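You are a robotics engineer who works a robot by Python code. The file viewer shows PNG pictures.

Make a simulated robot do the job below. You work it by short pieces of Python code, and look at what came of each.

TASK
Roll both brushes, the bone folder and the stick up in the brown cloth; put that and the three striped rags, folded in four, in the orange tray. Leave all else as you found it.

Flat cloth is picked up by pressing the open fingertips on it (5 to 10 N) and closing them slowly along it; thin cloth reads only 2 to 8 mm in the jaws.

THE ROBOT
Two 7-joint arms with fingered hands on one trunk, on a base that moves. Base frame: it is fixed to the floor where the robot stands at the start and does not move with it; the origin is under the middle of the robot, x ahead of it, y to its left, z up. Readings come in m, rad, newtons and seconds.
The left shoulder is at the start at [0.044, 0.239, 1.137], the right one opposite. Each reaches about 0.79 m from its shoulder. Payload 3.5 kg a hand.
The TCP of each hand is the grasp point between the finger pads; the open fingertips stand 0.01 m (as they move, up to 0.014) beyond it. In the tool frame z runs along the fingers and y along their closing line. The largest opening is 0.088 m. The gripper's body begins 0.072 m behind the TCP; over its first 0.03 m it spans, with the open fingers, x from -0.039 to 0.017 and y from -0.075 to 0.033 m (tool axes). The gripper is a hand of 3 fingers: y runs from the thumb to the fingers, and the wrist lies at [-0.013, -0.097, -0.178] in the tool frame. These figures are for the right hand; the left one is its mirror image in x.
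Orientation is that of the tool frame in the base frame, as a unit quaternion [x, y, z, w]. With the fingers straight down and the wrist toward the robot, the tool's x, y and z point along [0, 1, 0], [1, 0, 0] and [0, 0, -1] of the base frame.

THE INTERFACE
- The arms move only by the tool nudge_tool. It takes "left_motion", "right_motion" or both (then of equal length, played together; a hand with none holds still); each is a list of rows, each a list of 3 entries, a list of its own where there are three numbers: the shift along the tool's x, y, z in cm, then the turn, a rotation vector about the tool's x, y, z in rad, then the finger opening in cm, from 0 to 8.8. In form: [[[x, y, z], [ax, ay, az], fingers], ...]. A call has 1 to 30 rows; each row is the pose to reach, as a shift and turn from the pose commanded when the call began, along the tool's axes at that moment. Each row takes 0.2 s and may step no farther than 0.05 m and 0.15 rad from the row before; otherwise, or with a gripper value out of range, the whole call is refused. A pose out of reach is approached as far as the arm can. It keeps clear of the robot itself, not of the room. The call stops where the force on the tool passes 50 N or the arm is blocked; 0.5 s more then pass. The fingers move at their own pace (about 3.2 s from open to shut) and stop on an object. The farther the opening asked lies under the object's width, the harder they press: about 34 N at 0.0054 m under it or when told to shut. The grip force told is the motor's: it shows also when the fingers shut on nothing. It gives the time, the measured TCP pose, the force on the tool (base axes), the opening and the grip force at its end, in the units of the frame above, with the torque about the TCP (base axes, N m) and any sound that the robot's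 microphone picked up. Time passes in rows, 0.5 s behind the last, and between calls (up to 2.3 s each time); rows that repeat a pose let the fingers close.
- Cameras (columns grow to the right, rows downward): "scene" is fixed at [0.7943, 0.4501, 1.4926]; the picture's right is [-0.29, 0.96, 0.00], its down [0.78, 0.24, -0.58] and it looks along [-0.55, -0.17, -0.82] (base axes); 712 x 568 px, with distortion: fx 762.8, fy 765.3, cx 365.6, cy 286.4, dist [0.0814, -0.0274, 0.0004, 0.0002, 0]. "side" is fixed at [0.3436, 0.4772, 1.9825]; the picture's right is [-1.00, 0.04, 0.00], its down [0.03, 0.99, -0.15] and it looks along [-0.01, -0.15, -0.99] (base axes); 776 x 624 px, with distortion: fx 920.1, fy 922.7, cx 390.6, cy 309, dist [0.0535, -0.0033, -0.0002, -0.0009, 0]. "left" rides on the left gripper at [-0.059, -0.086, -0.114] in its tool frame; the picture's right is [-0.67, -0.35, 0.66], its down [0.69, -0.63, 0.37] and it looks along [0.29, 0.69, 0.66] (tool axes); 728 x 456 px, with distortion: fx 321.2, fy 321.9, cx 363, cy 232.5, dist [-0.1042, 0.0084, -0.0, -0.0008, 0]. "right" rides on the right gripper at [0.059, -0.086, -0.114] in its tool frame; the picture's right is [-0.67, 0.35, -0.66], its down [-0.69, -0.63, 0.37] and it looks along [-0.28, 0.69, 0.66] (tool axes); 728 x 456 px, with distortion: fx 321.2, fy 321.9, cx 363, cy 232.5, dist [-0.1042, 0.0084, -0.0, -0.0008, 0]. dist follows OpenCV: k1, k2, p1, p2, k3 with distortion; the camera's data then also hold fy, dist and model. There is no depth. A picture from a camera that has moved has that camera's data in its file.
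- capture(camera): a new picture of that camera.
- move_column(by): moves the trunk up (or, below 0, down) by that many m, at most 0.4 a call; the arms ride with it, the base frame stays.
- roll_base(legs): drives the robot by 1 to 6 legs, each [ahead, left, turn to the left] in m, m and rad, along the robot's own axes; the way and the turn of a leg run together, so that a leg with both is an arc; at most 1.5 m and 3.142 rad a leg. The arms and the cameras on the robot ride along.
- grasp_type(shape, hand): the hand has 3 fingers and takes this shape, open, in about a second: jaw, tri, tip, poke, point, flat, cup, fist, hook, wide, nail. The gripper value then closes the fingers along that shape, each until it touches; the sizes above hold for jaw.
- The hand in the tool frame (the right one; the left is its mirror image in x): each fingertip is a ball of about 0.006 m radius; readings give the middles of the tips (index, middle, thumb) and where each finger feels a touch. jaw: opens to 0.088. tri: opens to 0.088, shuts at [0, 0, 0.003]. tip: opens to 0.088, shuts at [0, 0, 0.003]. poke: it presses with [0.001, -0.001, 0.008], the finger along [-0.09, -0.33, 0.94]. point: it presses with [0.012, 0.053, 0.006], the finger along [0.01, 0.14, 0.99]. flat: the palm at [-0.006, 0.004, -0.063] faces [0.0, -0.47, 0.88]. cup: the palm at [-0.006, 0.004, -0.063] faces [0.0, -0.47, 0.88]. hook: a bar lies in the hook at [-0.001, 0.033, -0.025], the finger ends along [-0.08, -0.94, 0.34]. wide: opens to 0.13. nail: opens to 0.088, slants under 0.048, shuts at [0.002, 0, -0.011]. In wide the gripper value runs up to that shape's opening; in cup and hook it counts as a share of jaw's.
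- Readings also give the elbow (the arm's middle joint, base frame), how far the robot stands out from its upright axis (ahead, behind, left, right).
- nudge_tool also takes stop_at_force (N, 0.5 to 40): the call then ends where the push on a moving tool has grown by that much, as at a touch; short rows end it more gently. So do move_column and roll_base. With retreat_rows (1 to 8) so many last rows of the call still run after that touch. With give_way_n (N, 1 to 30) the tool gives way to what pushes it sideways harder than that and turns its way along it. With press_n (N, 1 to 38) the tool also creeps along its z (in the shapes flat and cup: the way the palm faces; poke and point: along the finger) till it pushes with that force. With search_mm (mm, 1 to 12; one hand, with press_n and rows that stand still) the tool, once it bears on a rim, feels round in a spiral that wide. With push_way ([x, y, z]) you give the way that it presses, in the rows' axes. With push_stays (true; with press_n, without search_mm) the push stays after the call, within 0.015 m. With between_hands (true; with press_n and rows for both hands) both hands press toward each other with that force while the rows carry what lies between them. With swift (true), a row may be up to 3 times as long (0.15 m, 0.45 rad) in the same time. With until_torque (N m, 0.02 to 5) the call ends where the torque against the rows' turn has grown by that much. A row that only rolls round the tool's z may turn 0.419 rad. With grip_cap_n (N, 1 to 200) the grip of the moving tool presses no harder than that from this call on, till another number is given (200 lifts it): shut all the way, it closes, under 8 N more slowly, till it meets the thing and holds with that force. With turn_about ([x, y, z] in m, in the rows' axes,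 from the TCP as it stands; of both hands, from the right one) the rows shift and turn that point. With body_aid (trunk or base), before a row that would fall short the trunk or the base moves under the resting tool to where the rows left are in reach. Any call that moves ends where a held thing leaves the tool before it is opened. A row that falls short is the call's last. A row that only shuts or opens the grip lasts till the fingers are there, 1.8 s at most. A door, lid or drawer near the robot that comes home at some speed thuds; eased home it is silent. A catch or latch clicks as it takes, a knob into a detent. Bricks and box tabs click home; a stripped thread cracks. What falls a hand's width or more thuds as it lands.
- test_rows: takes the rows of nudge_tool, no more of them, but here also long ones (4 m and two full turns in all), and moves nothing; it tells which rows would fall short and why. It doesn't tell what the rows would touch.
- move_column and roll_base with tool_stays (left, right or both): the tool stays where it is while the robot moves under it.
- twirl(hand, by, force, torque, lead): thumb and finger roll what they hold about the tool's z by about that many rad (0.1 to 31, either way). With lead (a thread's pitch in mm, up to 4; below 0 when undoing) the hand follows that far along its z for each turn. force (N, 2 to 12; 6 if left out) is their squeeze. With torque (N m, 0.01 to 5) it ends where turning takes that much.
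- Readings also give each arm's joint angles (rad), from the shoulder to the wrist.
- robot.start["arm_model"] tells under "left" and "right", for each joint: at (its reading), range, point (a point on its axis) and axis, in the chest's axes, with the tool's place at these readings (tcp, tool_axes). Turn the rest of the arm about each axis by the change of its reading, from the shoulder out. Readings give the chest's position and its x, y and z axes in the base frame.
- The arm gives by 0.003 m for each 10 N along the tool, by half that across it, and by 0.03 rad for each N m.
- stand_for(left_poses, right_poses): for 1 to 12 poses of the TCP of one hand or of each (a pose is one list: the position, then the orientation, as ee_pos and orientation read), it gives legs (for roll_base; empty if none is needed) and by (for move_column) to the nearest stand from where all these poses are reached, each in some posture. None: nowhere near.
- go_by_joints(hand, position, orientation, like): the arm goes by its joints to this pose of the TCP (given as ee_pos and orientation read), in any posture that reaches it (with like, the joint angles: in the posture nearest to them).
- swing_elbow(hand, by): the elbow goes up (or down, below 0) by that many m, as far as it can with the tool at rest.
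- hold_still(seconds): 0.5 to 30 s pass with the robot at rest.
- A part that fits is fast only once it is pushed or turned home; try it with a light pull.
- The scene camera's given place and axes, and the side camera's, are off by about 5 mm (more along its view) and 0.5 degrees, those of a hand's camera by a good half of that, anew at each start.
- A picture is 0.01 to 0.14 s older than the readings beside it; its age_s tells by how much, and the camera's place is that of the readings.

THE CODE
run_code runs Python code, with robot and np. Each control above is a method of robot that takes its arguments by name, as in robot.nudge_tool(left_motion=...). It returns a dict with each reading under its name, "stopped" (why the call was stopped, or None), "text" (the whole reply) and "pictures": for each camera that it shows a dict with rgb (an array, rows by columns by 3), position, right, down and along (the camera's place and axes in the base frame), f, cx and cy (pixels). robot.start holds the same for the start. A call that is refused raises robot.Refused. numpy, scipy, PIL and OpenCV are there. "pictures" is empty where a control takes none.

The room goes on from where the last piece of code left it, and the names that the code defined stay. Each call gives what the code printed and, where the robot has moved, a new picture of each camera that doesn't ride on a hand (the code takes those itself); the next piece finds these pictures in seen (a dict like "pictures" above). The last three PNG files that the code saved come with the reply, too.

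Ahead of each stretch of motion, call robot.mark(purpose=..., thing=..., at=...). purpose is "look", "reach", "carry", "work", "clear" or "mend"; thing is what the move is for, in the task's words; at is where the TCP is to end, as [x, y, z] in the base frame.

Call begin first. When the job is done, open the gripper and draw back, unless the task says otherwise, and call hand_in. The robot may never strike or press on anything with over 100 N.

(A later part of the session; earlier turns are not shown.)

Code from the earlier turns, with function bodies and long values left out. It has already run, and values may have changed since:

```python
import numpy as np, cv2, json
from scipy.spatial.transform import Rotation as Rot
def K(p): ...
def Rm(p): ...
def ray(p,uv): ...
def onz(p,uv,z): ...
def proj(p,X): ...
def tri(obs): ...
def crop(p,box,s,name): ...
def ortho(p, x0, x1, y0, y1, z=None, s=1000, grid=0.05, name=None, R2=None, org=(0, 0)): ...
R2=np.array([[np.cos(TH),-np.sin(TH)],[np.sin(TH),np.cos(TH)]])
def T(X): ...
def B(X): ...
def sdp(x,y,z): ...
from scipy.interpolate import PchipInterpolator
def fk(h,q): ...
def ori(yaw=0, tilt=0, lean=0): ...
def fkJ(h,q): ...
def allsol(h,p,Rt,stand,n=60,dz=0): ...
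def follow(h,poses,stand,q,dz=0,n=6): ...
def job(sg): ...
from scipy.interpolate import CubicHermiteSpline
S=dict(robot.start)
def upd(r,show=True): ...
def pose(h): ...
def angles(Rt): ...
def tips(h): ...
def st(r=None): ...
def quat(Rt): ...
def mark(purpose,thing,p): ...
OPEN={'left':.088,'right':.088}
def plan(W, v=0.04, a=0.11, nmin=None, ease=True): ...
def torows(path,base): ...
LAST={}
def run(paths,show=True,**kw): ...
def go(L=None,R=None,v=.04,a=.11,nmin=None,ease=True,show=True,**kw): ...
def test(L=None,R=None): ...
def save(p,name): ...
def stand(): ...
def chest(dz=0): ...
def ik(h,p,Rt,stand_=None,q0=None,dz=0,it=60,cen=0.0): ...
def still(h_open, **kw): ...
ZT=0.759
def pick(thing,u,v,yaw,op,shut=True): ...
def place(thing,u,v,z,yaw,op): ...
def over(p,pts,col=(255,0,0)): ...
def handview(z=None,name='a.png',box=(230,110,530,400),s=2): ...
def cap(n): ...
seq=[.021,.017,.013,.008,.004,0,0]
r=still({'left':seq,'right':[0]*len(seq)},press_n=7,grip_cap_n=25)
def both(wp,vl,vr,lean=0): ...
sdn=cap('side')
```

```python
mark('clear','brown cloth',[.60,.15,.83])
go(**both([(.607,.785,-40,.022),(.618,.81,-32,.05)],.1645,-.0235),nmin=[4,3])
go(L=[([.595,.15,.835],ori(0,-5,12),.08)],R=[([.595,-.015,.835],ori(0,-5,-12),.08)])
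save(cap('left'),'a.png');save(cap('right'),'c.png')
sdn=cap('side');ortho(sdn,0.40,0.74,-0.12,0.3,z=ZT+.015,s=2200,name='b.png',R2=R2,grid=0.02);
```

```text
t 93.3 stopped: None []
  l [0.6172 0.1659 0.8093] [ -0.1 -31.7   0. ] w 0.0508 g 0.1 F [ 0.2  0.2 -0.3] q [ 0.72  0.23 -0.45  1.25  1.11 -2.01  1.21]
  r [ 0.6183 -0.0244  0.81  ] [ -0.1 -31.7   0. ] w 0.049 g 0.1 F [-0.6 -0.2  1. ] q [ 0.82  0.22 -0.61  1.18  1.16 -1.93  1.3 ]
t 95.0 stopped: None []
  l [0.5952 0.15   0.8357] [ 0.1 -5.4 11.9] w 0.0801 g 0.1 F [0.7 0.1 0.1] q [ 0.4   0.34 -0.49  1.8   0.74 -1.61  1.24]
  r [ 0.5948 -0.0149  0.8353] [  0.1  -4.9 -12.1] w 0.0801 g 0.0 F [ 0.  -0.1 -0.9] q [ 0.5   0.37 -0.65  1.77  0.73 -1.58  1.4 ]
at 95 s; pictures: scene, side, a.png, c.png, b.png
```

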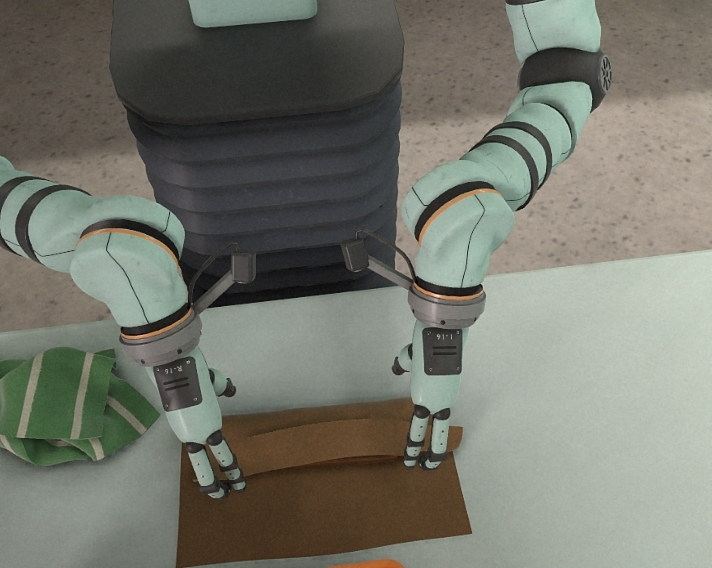

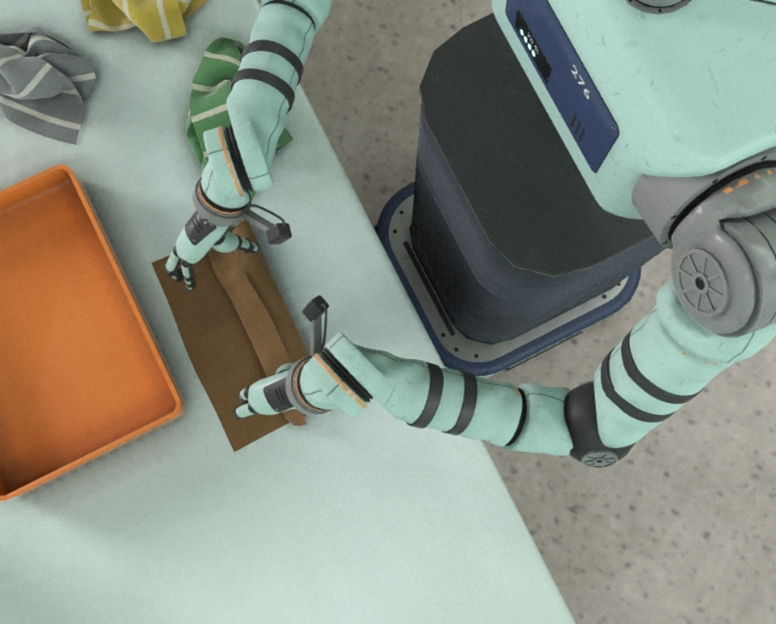

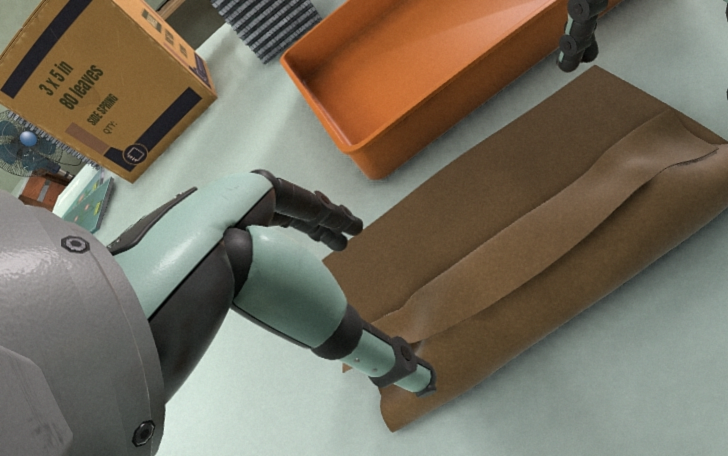

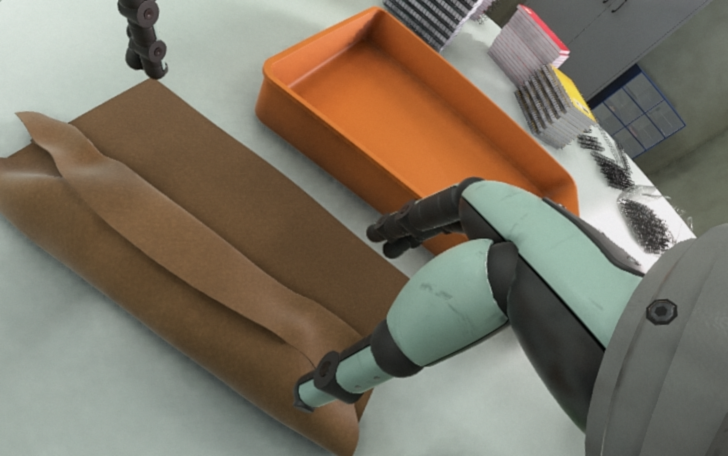

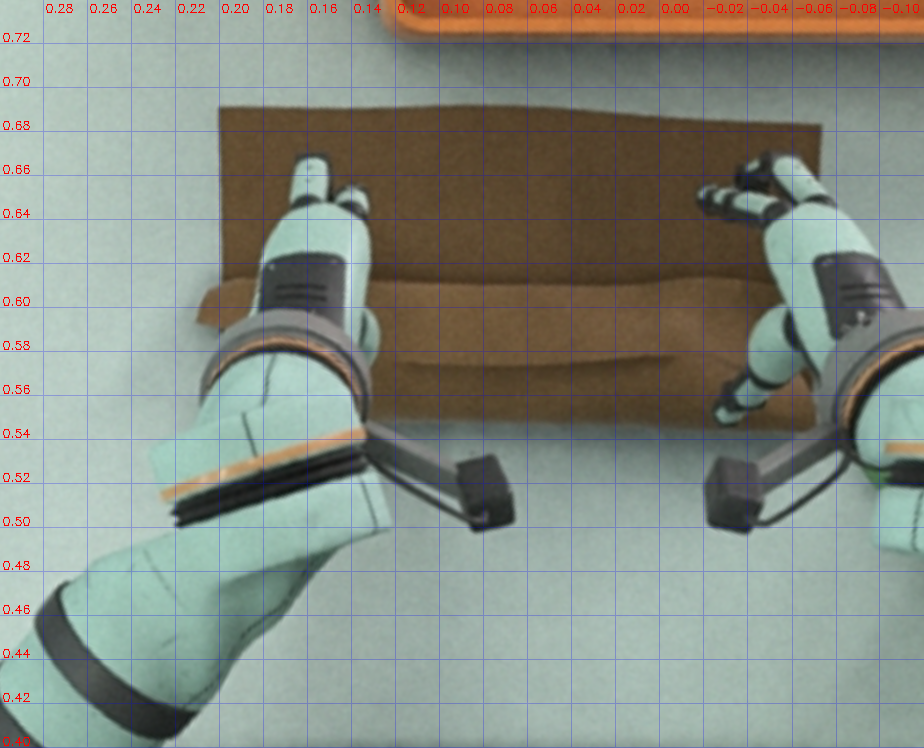

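```python
def onu(p,uv,u):
    o,d=ray(p,uv);o=T(o);d=T(d);return o+d*(u-o[0])/d[0]
pr_=cap('right');pl_=cap('left');scn=cap('scene')
print('cam',T(pr_['position']),T(pl_['position']))
print('free edge R',[onu(pr_,uv,.575) for uv in [(130,238),(200,292),(280,338)]])
print('fold R',[onu(pr_,uv,.609) for uv in [(130,168),(200,218),(290,290)]])
print('free edge L',[onu(pl_,uv,.575) for uv in [(480,311),(560,257),(620,207)]])
crop(scn,(170,385,490,575),3.5,'a.png')
crop(pr_,(0,70,400,456),2.6,'b.png')
crop(pl_,(328,50,728,446),2.6,'c.png')
for u_ in (.54,.57):
    test(L=[([.58,.12,.775],ori(0,0,18),.05),([u_,.12,.79],ori(0,-35,18),None),([u_,.12,.795],ori(0,-70,18),None),([u_,.12,.795],ori(0,-85,18),None)],R=[([.58,.015,.775],ori(0,0,-18),.05),([u_,.015,.79],ori(0,-35,-18),None),([u_,.015,.795],ori(0,-70,-18),None),([u_,.015,.795],ori(0,-85,-18),None)])
```

```text
cam [0.5231 0.0215 0.9668] [0.5204 0.1169 0.9672]
free edge R [array([0.575 , 0.0962, 0.7827]), array([0.575 , 0.0495, 0.7773]), array([ 0.575 , -0.0006,  0.7907])]
fold R [array([0.609 , 0.1305, 0.7797]), array([0.609 , 0.0778, 0.7822]), array([0.609 , 0.0082, 0.773 ])]
free edge L [array([0.575 , 0.1163, 0.7843]), array([0.575 , 0.0631, 0.7804]), array([0.575 , 0.023 , 0.7877])]
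left hand would fall short: row 4 (row 4: the arm is stretched; short by 0.001 m and 0.14 rad; the last pose is in reach with the trunk moved by -0.1 m; with body_aid the robot looks for a place from which the rows are in reach)
right hand would fall short: row 4 (row 4: the arm is stretched; short by 0.001 m and 0.192 rad; the last pose is in reach with the trunk moved by -0.1 m; with body_aid the robot looks for a place from which the rows are in reach)
left fingertips at the last pose, as now bent (base frame): [[0.445, 0.331, 0.748], [0.435, 0.341, 0.748], [0.435, 0.332, 0.841]]
right fingertips at the last pose, as now bent (base frame): [[0.484, 0.246, 0.749], [0.485, 0.232, 0.748], [0.478, 0.238, 0.84]]
left hand would fall short: row 4 (row 4: the arm is stretched; short by 0.001 m and 0.297 rad; the last pose is in reach with the trunk moved by -0.15 m; with body_aid the robot looks for a place from which the rows are in reach)
right hand would fall short: row 3, 4 (row 3: the arm is stretched; short by 0.001 m and 0.07 rad; the last pose is in reach with the trunk moved by -0.15 m; with body_aid the robot looks for a place from which the rows are in reach)
left fingertips at the last pose, as now bent (base frame): [[0.472, 0.344, 0.749], [0.462, 0.353, 0.748], [0.462, 0.345, 0.841]]
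right fingertips at the last pose, as now bent (base frame): [[0.511, 0.258, 0.749], [0.512, 0.245, 0.748], [0.505, 0.25, 0.84]]
at 95 s; pictures: scene, side, a.png, b.png, c.png
```

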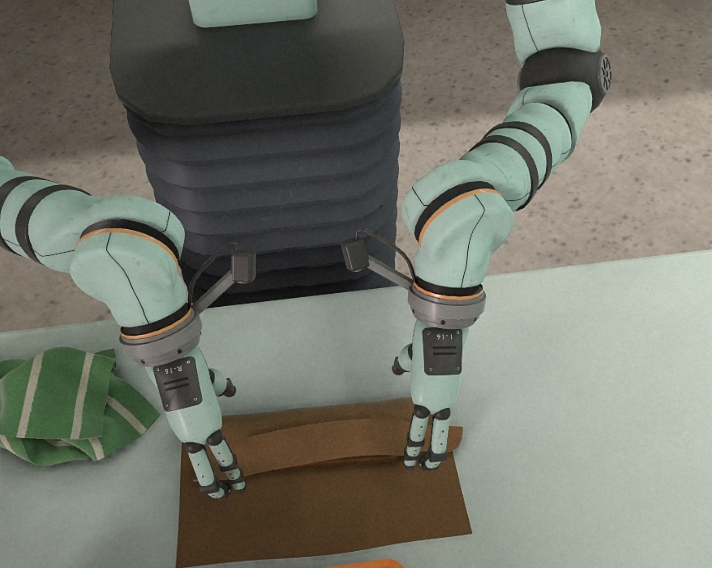

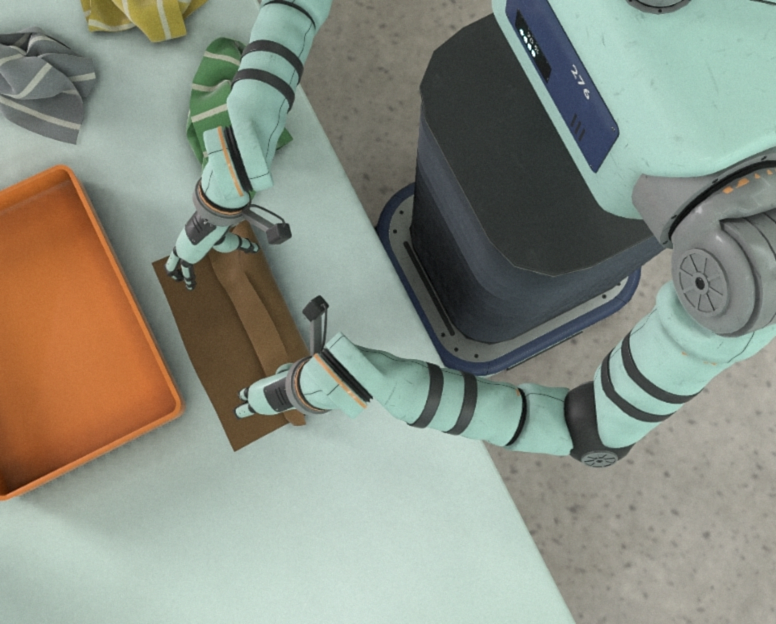

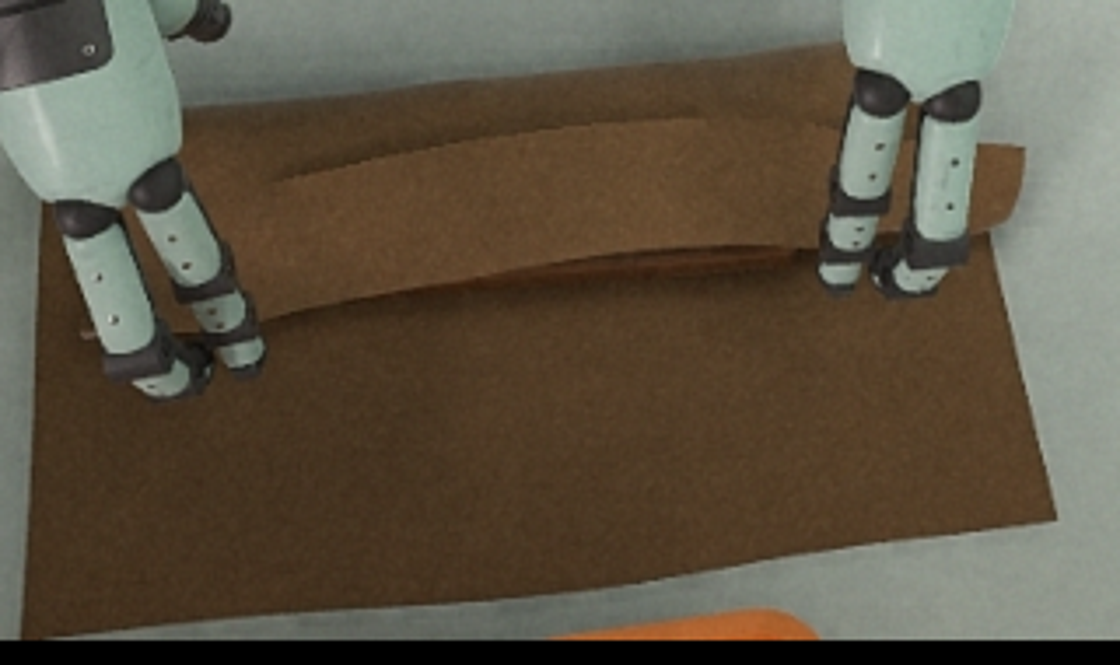

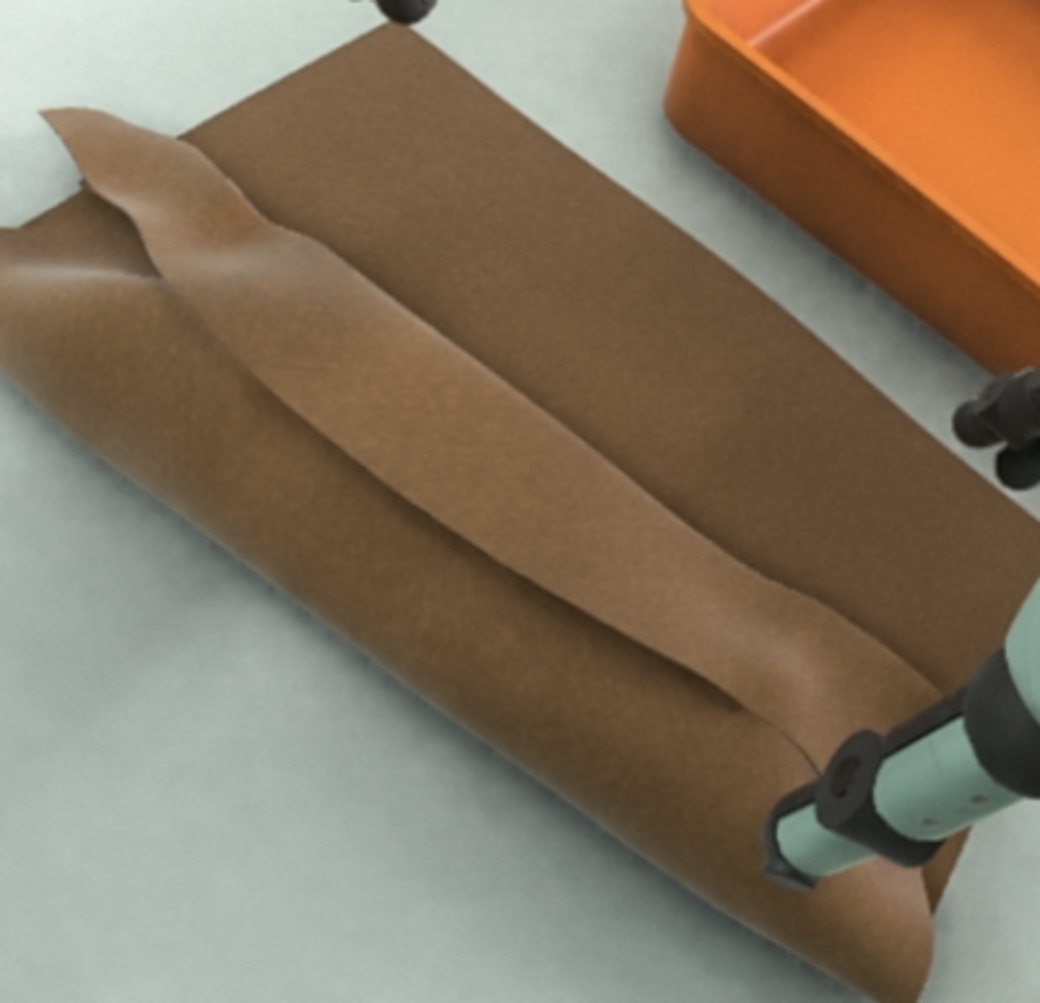

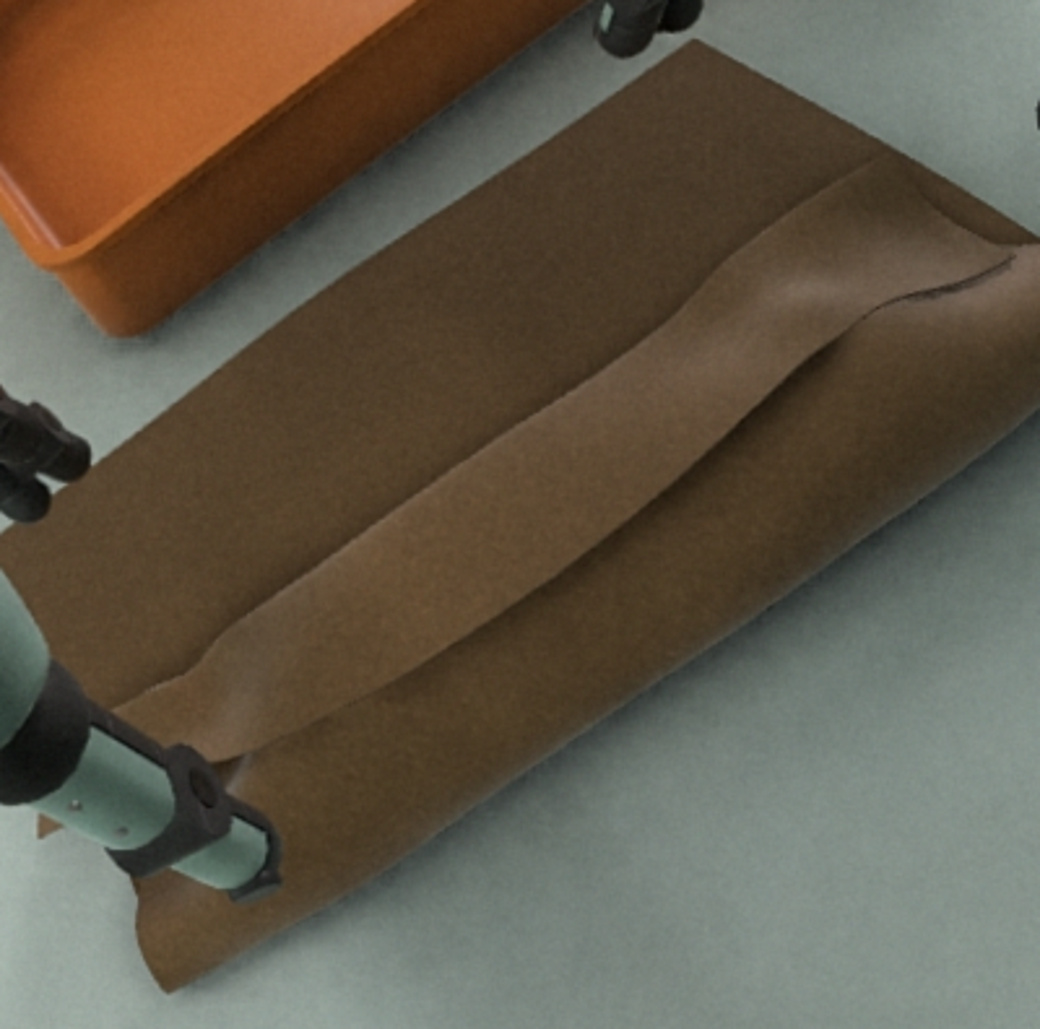

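```python
def cross(pa,pixs,pb,pixb):
    # curve pixs in pa (polyline), pixel in pb -> 3D point
    best=None
    for a,b in zip(pixs[:-1],pixs[1:]):
        for s in np.linspace(0,1,30):
            uv=np.array(a)*(1-s)+np.array(b)*s;X,r_=tri([(pa,uv),(pb,pixb)]);e_=np.abs(r_).sum()
            if best is None or e_<best[0]:best=(e_,T(X))
    return best[1].round(4),round(best[0],1)
sc_=dict(scn)
z_=lambda pts,x0,y0,s:[(x0+x/s,y0+y/s) for x,y in pts]
fe=z_([(160,277),(260,378),(380,480),(520,577),(680,665),(740,708)],0,70,2.6)
fo=z_([(320,240),(450,345),(600,460),(740,565)],0,70,2.6)
for q in z_([(280,180),(400,150),(540,128),(680,119),(830,130)],170,385,3.5): print('edge',cross(pr_,fe,sc_,q))
for q in z_([(330,310),(450,283),(600,257),(740,246)],170,385,3.5): print('fold',cross(pr_,fo,sc_,q))
print('far edge',[T(onz(sc_,q,ZT+.002)) for q in z_([(22,638),(1056,518)],170,385,3.5)],[T(onz(pl_,q,ZT+.002)) for q in z_([(695,40)],328,50,2.6)],[T(onz(pr_,q,ZT+.002)) for q in z_([(395,18)],0,70,2.6)])
print('stick far bottom',[T(onz(sc_,q,ZT+.002)) for q in z_([(660,282),(760,274)],170,385,3.5)])
```

```text
edge (array([0.5771, 0.0053, 0.7829]), np.float64(0.4))
edge (array([0.5738, 0.0397, 0.7851]), np.float64(0.4))
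edge (array([0.5725, 0.0803, 0.785 ]), np.float64(0.5))
edge (array([0.575 , 0.1204, 0.7842]), np.float64(0.7))
edge (array([0.5806, 0.1614, 0.7701]), np.float64(15.3))
fold (array([0.6111, 0.016 , 0.7674]), np.float64(0.7))
fold (array([0.6099, 0.0501, 0.7721]), np.float64(0.3))
fold (array([0.6095, 0.0932, 0.7758]), np.float64(1.2))
fold (array([0.6114, 0.1325, 0.7743]), np.float64(1.0))
far edge [array([ 0.6861, -0.0697,  0.761 ]), array([0.6935, 0.2072, 0.761 ])] [array([ 0.6827, -0.0758,  0.761 ])] [array([0.6912, 0.1963, 0.761 ])]
stick far bottom [array([0.6133, 0.1094, 0.761 ]), array([0.6148, 0.1382, 0.761 ])]
at 95 s; pictures: none, as the robot has not moved
```

```python
mark('work','brown cloth',[.582,.123,.779])
VL,VR,LN=.123,.013,16
go(**both([(.535,.82,0,.088),(.511,.7945,0,.088)],VL,VR,LN),show=False)
go(**both([(.53,.7935,0,.088),(.548,.793,0,.088),(.567,.786,0,.088),(.583,.779,0,.088)],VL,VR,LN),v=.008)
save(cap('left'),'a.png');save(cap('right'),'c.png');print(tips('left'),tips('right'))
sdn=cap('side');ortho(sdn,0.40,0.74,-0.12,0.3,z=ZT+.015,s=2200,name='b.png',R2=R2,grid=0.02);
```

```text
t 99.1 stopped: None [('left_touch', [None, [0.0092, 0.057, 0.0081], None])]
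  l [0.5826 0.1221 0.7894] [-0.1  2.7 16.1] w 0.0826 g 0.0 F [-5.2  0.5 25.6] q [ 0.3   0.33 -0.61  1.73  0.44 -1.22  1.21]
  r [0.5813 0.0121 0.7804] [ -0.3   0.2 -15.8] w 0.0878 g 0.0 F [-2.6  0.   1.5] q [ 0.43  0.35 -0.78  1.66  0.45 -1.25  1.42]
[[0.6316 0.1168 0.7907]
 [0.6367 0.1273 0.7882]
 [0.533  0.1223 0.7862]] [[0.6307 0.0175 0.78  ]
 [0.6316 0.0047 0.7752]
 [0.5318 0.0132 0.7798]]
at 102 s; pictures: scene, side, a.png, c.png, b.png
```

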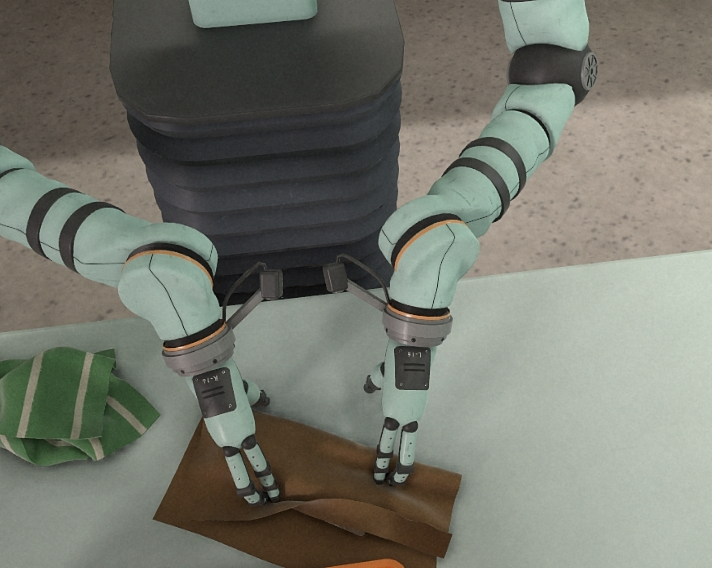

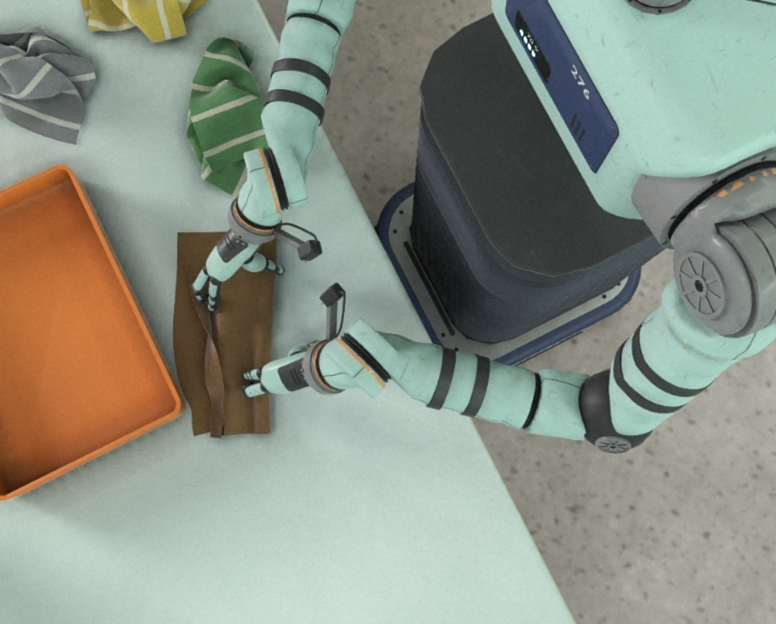

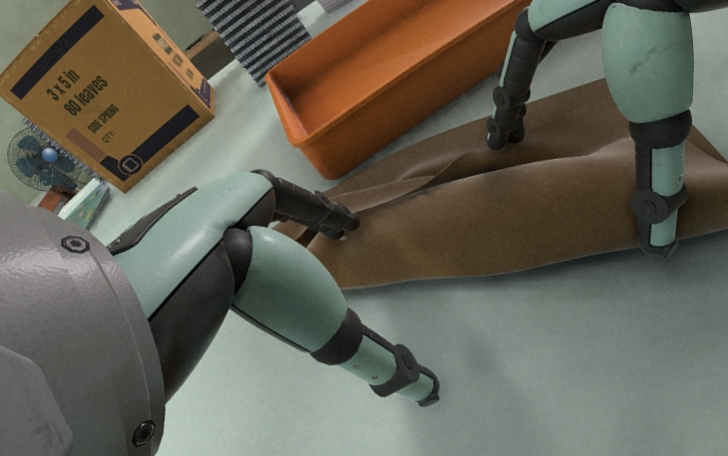

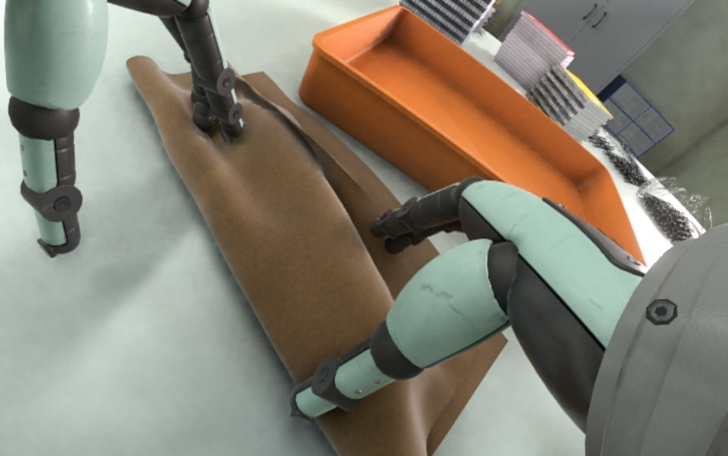

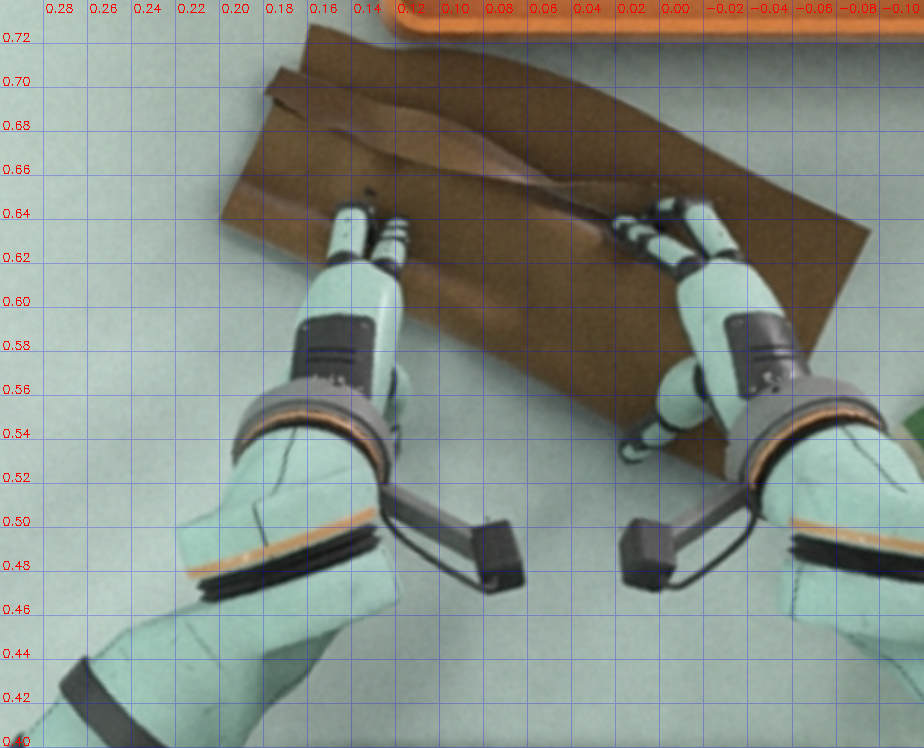

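```python
CMD={'left':(np.array([.583,VL,.779]),ori(0,0,LN)),'right':(np.array([.583,VR,.779]),ori(0,0,-LN))}
USECMD={'left':True,'right':False}
_pose=pose
def basepose(h): return CMD[h] if USECMD[h] else pose(h)
def plan(W,v=0.04,a=0.11,nmin=None,ease=True):
    keys={}
    for h,w in W.items():
        p,Rt=basepose(h);o=OPEN[h];ks=[(p,Rt,o)]
        for k in w:
            p=p if k[0] is None else np.array(k[0],float);Rt=Rt if k[1] is None else k[1];o=o if k[2] is None else k[2];ks.append((p,Rt,o))
        keys[h]=ks
    m=len(next(iter(keys.values())))-1
    need=np.array([max(max(np.linalg.norm(ks[i+1][0]-ks[i][0])/v,Rot.from_matrix(ks[i][1].T@ks[i+1][1]).magnitude()/a) for ks in keys.values()) for i in range(m)])
    if nmin is not None: need=np.maximum(need,nmin)
    need=np.maximum(need,.5)
    if ease: need[0]+=.6;need[-1]+=.6
    N=int(np.ceil(need.sum()))
    while True:
        t=np.r_[0,np.cumsum(need)]/need.sum()*N;out={};ok=True
        for h,ks in keys.items():
            Q=np.array([Rot.from_matrix(k[1]).as_quat() for k in ks])
            for i in range(1,len(Q)):
                if Q[i]@Q[i-1]<0:Q[i]*=-1
            Y=np.c_[np.array([k[0] for k in ks]),Q]
            D=PchipInterpolator(t,Y).derivative()(t)
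            if ease: D[0]*=.3;D[-1]*=.15
            y=CubicHermiteSpline(t,Y,D)(np.arange(N+1))
            Rs=Rot.from_quat(y[:,3:]);op=[ks[min(m,np.searchsorted(t,i-1+1e-6))][2] for i in range(N+1)]
            if np.linalg.norm(np.diff(y[:,:3],axis=0),axis=1).max()>.0485 or (Rs[:-1].inv()*Rs[1:]).magnitude().max()>.143: ok=False
            out[h]=[(y[i,:3],Rs[i].as_matrix(),op[i]) for i in range(1,N+1)]
        if ok:return out
        N+=1
def run(paths,show=True,**kw):
    N=len(next(iter(paths.values())));base={h:basepose(h) for h in paths};nc=int(np.ceil(N/30));cuts=np.linspace(0,N,nc+1).round().astype(int)
    for i,j in zip(cuts[:-1],cuts[1:]):
        r=robot.nudge_tool(**{h+'_motion':torows(paths[h][i:j],base[h]) for h in paths},**kw)
        upd(r,False);LAST['r']=r
        for h in paths: base[h]=paths[h][j-1][:2];OPEN[h]=paths[h][j-1][2]
        if r['stopped']:break
    for h in paths:
        CMD[h]=base[h]
        # keep the commanded pose as the base only while the hand is deflected by contact
        USECMD[h]=bool((not r['stopped']) and 'press_n' not in kw and np.linalg.norm(pose(h)[0]-base[h][0])>.0025 and np.linalg.norm(S[h+'_contact_force'])>6)
    if show:st(r)
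    return r
def still(h_open,show=True,**kw):
    r=robot.nudge_tool(**{h+'_motion':[[[0,0,0],[0,0,0],round(float(o)*100,3)] for o in os_] for h,os_ in h_open.items()},**kw)
    for h,os_ in h_open.items():
        OPEN[h]=os_[-1]
        if r['stopped'] or 'press_n' in kw:USECMD[h]=False
    LAST['r']=r;return upd(r,show)
def top(name='b.png',z=None,box=(0.40,0.74,-0.12,0.3),s=2200,grid=.02):
    p=cap('side');ortho(p,*box,z=ZT+.012 if z is None else z,s=s,name=name,R2=R2,grid=grid);return p
mark('mend','brown cloth',[.512,.127,.7915])
go(L=[([.578,VL,.7905],None,None),([.512,.127,.7915],None,None)],v=.012,nmin=[2,4])
save(cap('left'),'a.png');save(cap('right'),'c.png');print(tips('left'),tips('right'));top();
```

```text
t 104.5 stopped: None []
  l [0.5121 0.1267 0.7907] [-0.1 -0.1 16. ] w 0.0826 g 0.1 F [ 2.4 -1.7  0.3] q [ 0.13  0.36 -0.64  1.96  0.42 -1.34  1.28]
  r [0.5831 0.012  0.7791] [ -0.4   0.1 -15.8] w 0.0878 g 0.2 F [-1.5  0.5  0.5] q [ 0.43  0.35 -0.78  1.66  0.44 -1.25  1.43]
[[0.5611 0.1214 0.7896]
 [0.5625 0.1343 0.7837]
 [0.4624 0.1269 0.7899]] [[0.6336 0.0174 0.7788]
 [0.6334 0.0045 0.7738]
 [0.5336 0.0132 0.7786]]
at 105 s; pictures: scene, side, a.png, c.png, b.png
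```

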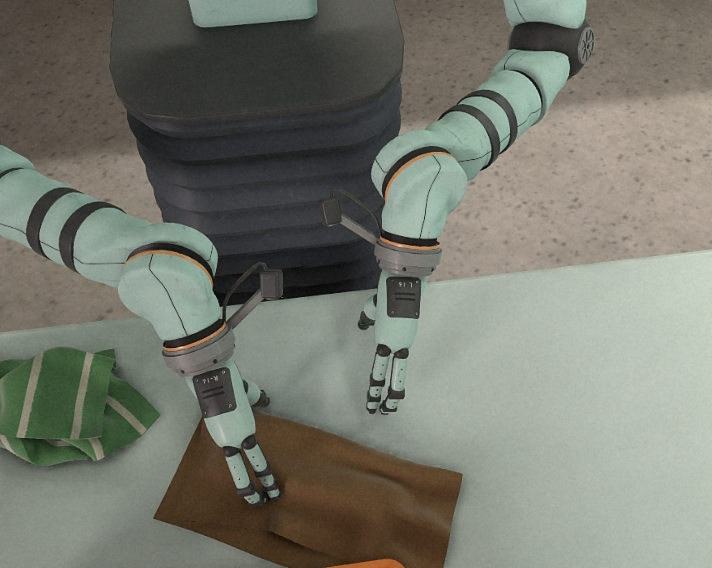

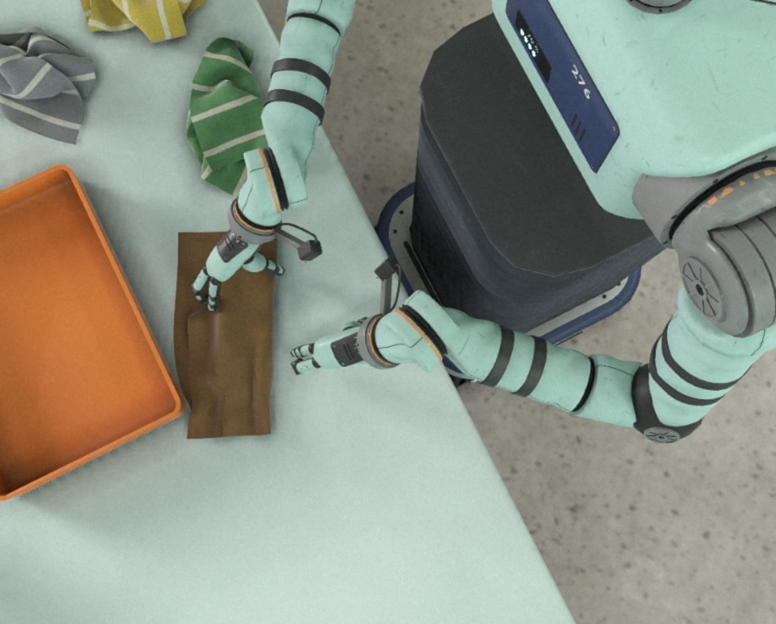

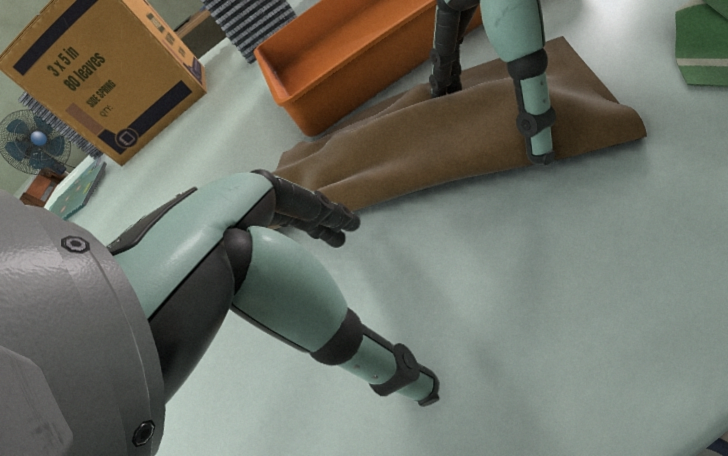

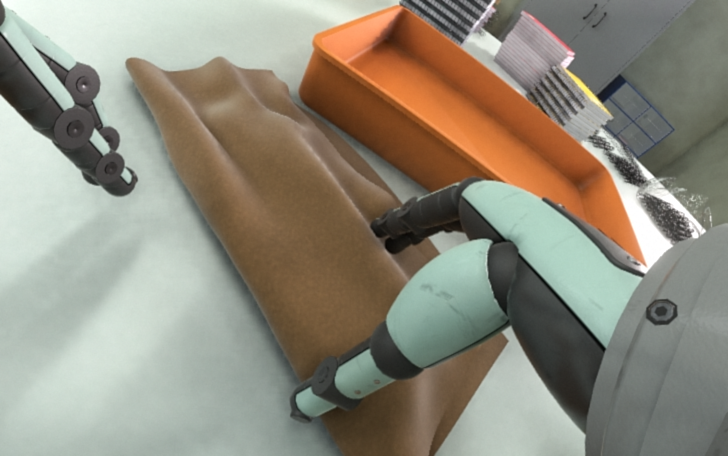

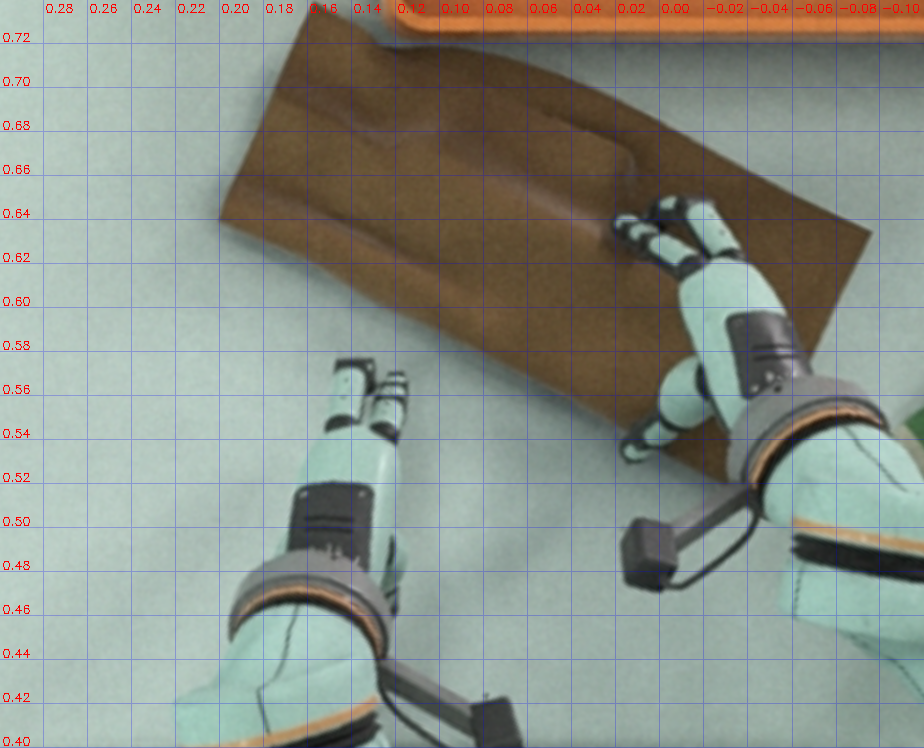

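```python
ZT=0.761
def fr(yaw):
    y=np.radians(yaw);return np.array([np.cos(y),np.sin(y),0]),np.array([-np.sin(y),np.cos(y),0])
def pair(wp,half=.06,lean=12):
    # wp: (u,v,z,yaw,tilt,open) of the midpoint between the hands
    L=[];R=[]
    for u,v,z,yaw,t,o in wp:
        n,a=fr(yaw);c=np.array([u,v,z])
        L.append((c+a*half,ori(yaw,t,lean),o));R.append((c-a*half,ori(yaw,t,-lean),o))
    return dict(L=L,R=R)
n_,a_=fr(-27.5);c=np.array([.5755,.076,0])+n_*.041
W=pair([(c[0],c[1],.805,-27.5,0,.088),(c[0],c[1],.776,-27.5,1,.088)])
W['L']=[([.545,.128,.812],ori(-8,0,14),.088)]+W['L']
W['R']=[([.583,.011,.781],ori(-6,0,-15),.088),(W['R'][1][0]+[0,0,.004],W['R'][1][1],.088),W['R'][1]]
mark('mend','brown cloth',W['L'][-1][0])
go(**W,nmin=[2,3,4],stop_at_force=None) if False else go(**W,nmin=[2,3,4])
save(cap('left'),'a.png');save(cap('right'),'c.png');print(tips('left'),tips('right'));top();
```

```text
t 107.5 stopped: None []
  l [0.6399 0.1106 0.7754] [-27.4   0.7  11.9] w 0.0826 g 0.0 F [0.7 0.1 2.5] q [ 0.61  0.4  -0.71  1.36  0.94 -0.98  0.54]
  r [0.5844 0.0045 0.7758] [-27.3   1.  -12.2] w 0.0878 g 0.1 F [-0.6  0.1  0.5] q [ 0.37  0.13 -0.72  1.6   0.17 -1.63  1.88]
[[0.681  0.0834 0.7746]
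 [0.6884 0.0945 0.7697]
 [0.5958 0.1336 0.774 ]] [[ 0.6318 -0.0136  0.776 ]
 [ 0.6257 -0.0253  0.7718]
 [ 0.5408  0.0279  0.7745]]
at 110 s; pictures: scene, side, a.png, c.png, b.png
```

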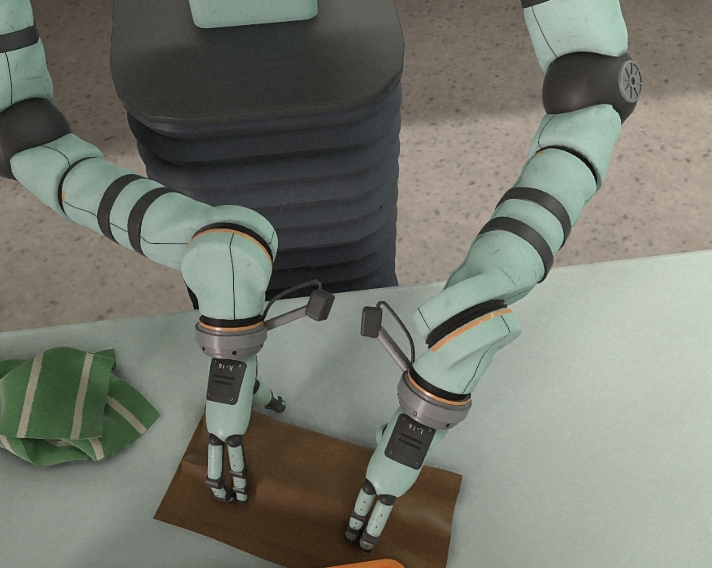

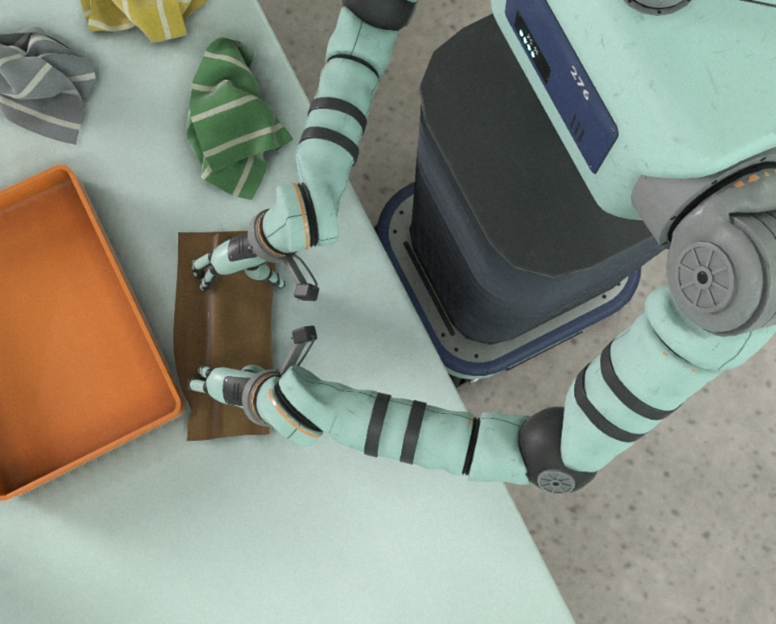

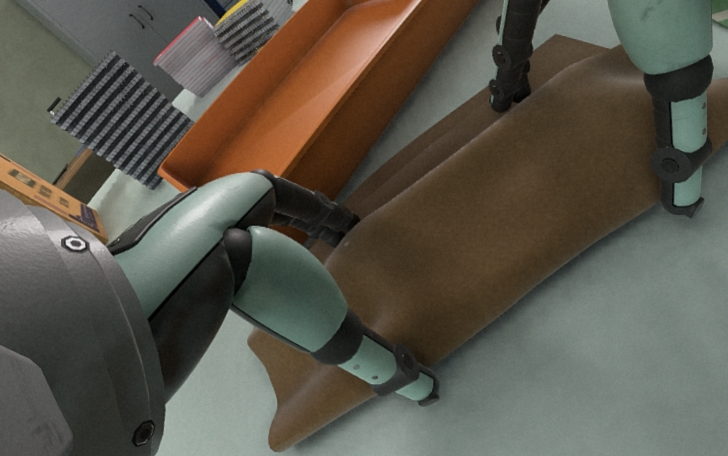

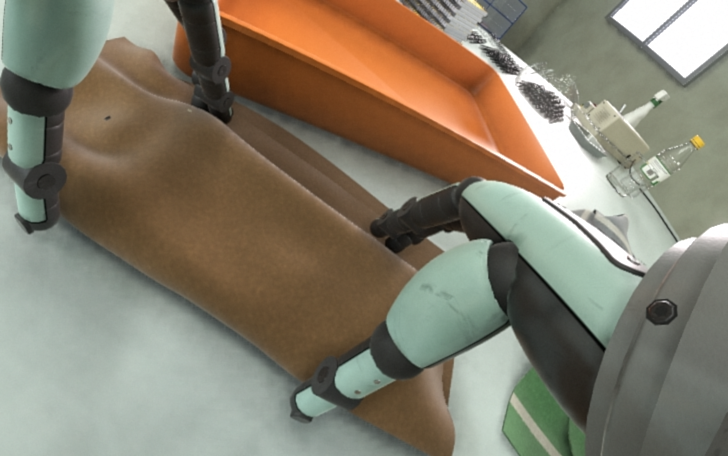

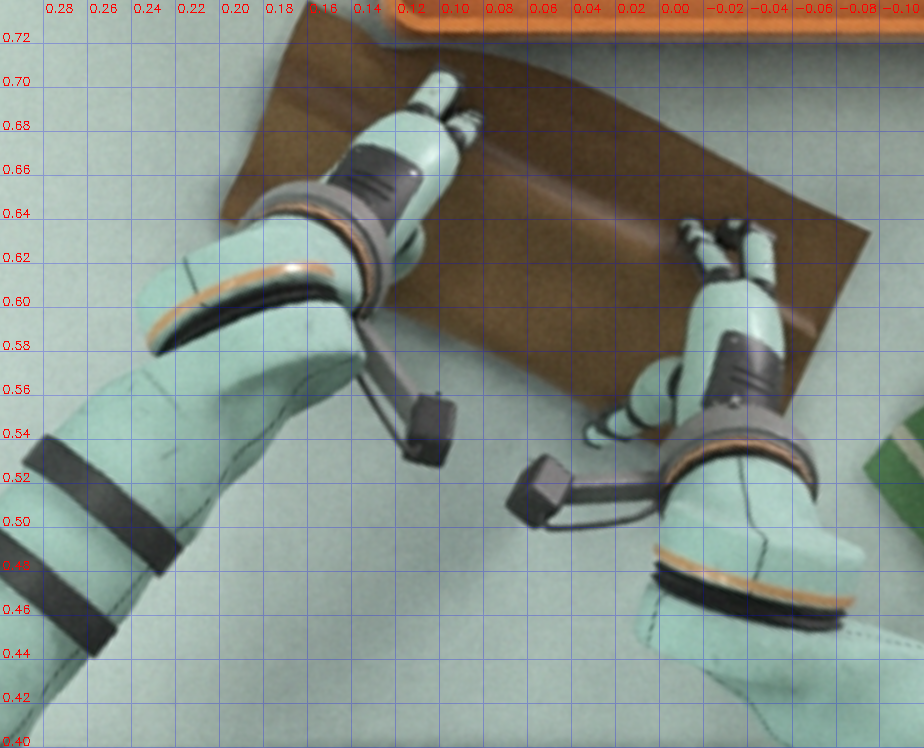

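```python
W=pair([(c[0],c[1],.7752,-27.5,3,.07),(c[0],c[1],.7752,-27.5,3.5,.03)])
go(**W,nmin=[3,8],ease=False,grip_cap_n=8)
save(cap('left'),'a.png');save(cap('right'),'c.png');print(tips('left'),tips('right'));top();
```

```text
t 112.4 stopped: None [('left_touch', [[-0.0045, 0.0298, 0.0056], None, [-0.0013, -0.0239, 0.0026]]), ('right_touch', [[0.0048, 0.0295, 0.0042], None, [0.0005, -0.0282, 0.0035]])]
  l [0.6389 0.1109 0.776 ] [-27.4   3.7  12.3] w 0.0522 g 7.9 F [ 0.7 -0.8  4.4] q [ 0.58  0.41 -0.7   1.39  0.9  -0.92  0.52]
  r [0.584  0.0036 0.7751] [-27.8   3.5 -11.9] w 0.0577 g 7.9 F [-1.3  2.7  3.9] q [ 0.36  0.13 -0.74  1.59  0.12 -1.62  1.91]
[[0.6662 0.0905 0.776 ]
 [0.673  0.1029 0.7734]
 [0.6107 0.1235 0.7708]] [[ 0.6169 -0.0075  0.7742]
 [ 0.6124 -0.0209  0.7716]
 [ 0.5554  0.0212  0.7699]]
at 113 s; pictures: scene, side, a.png, c.png, b.png
```

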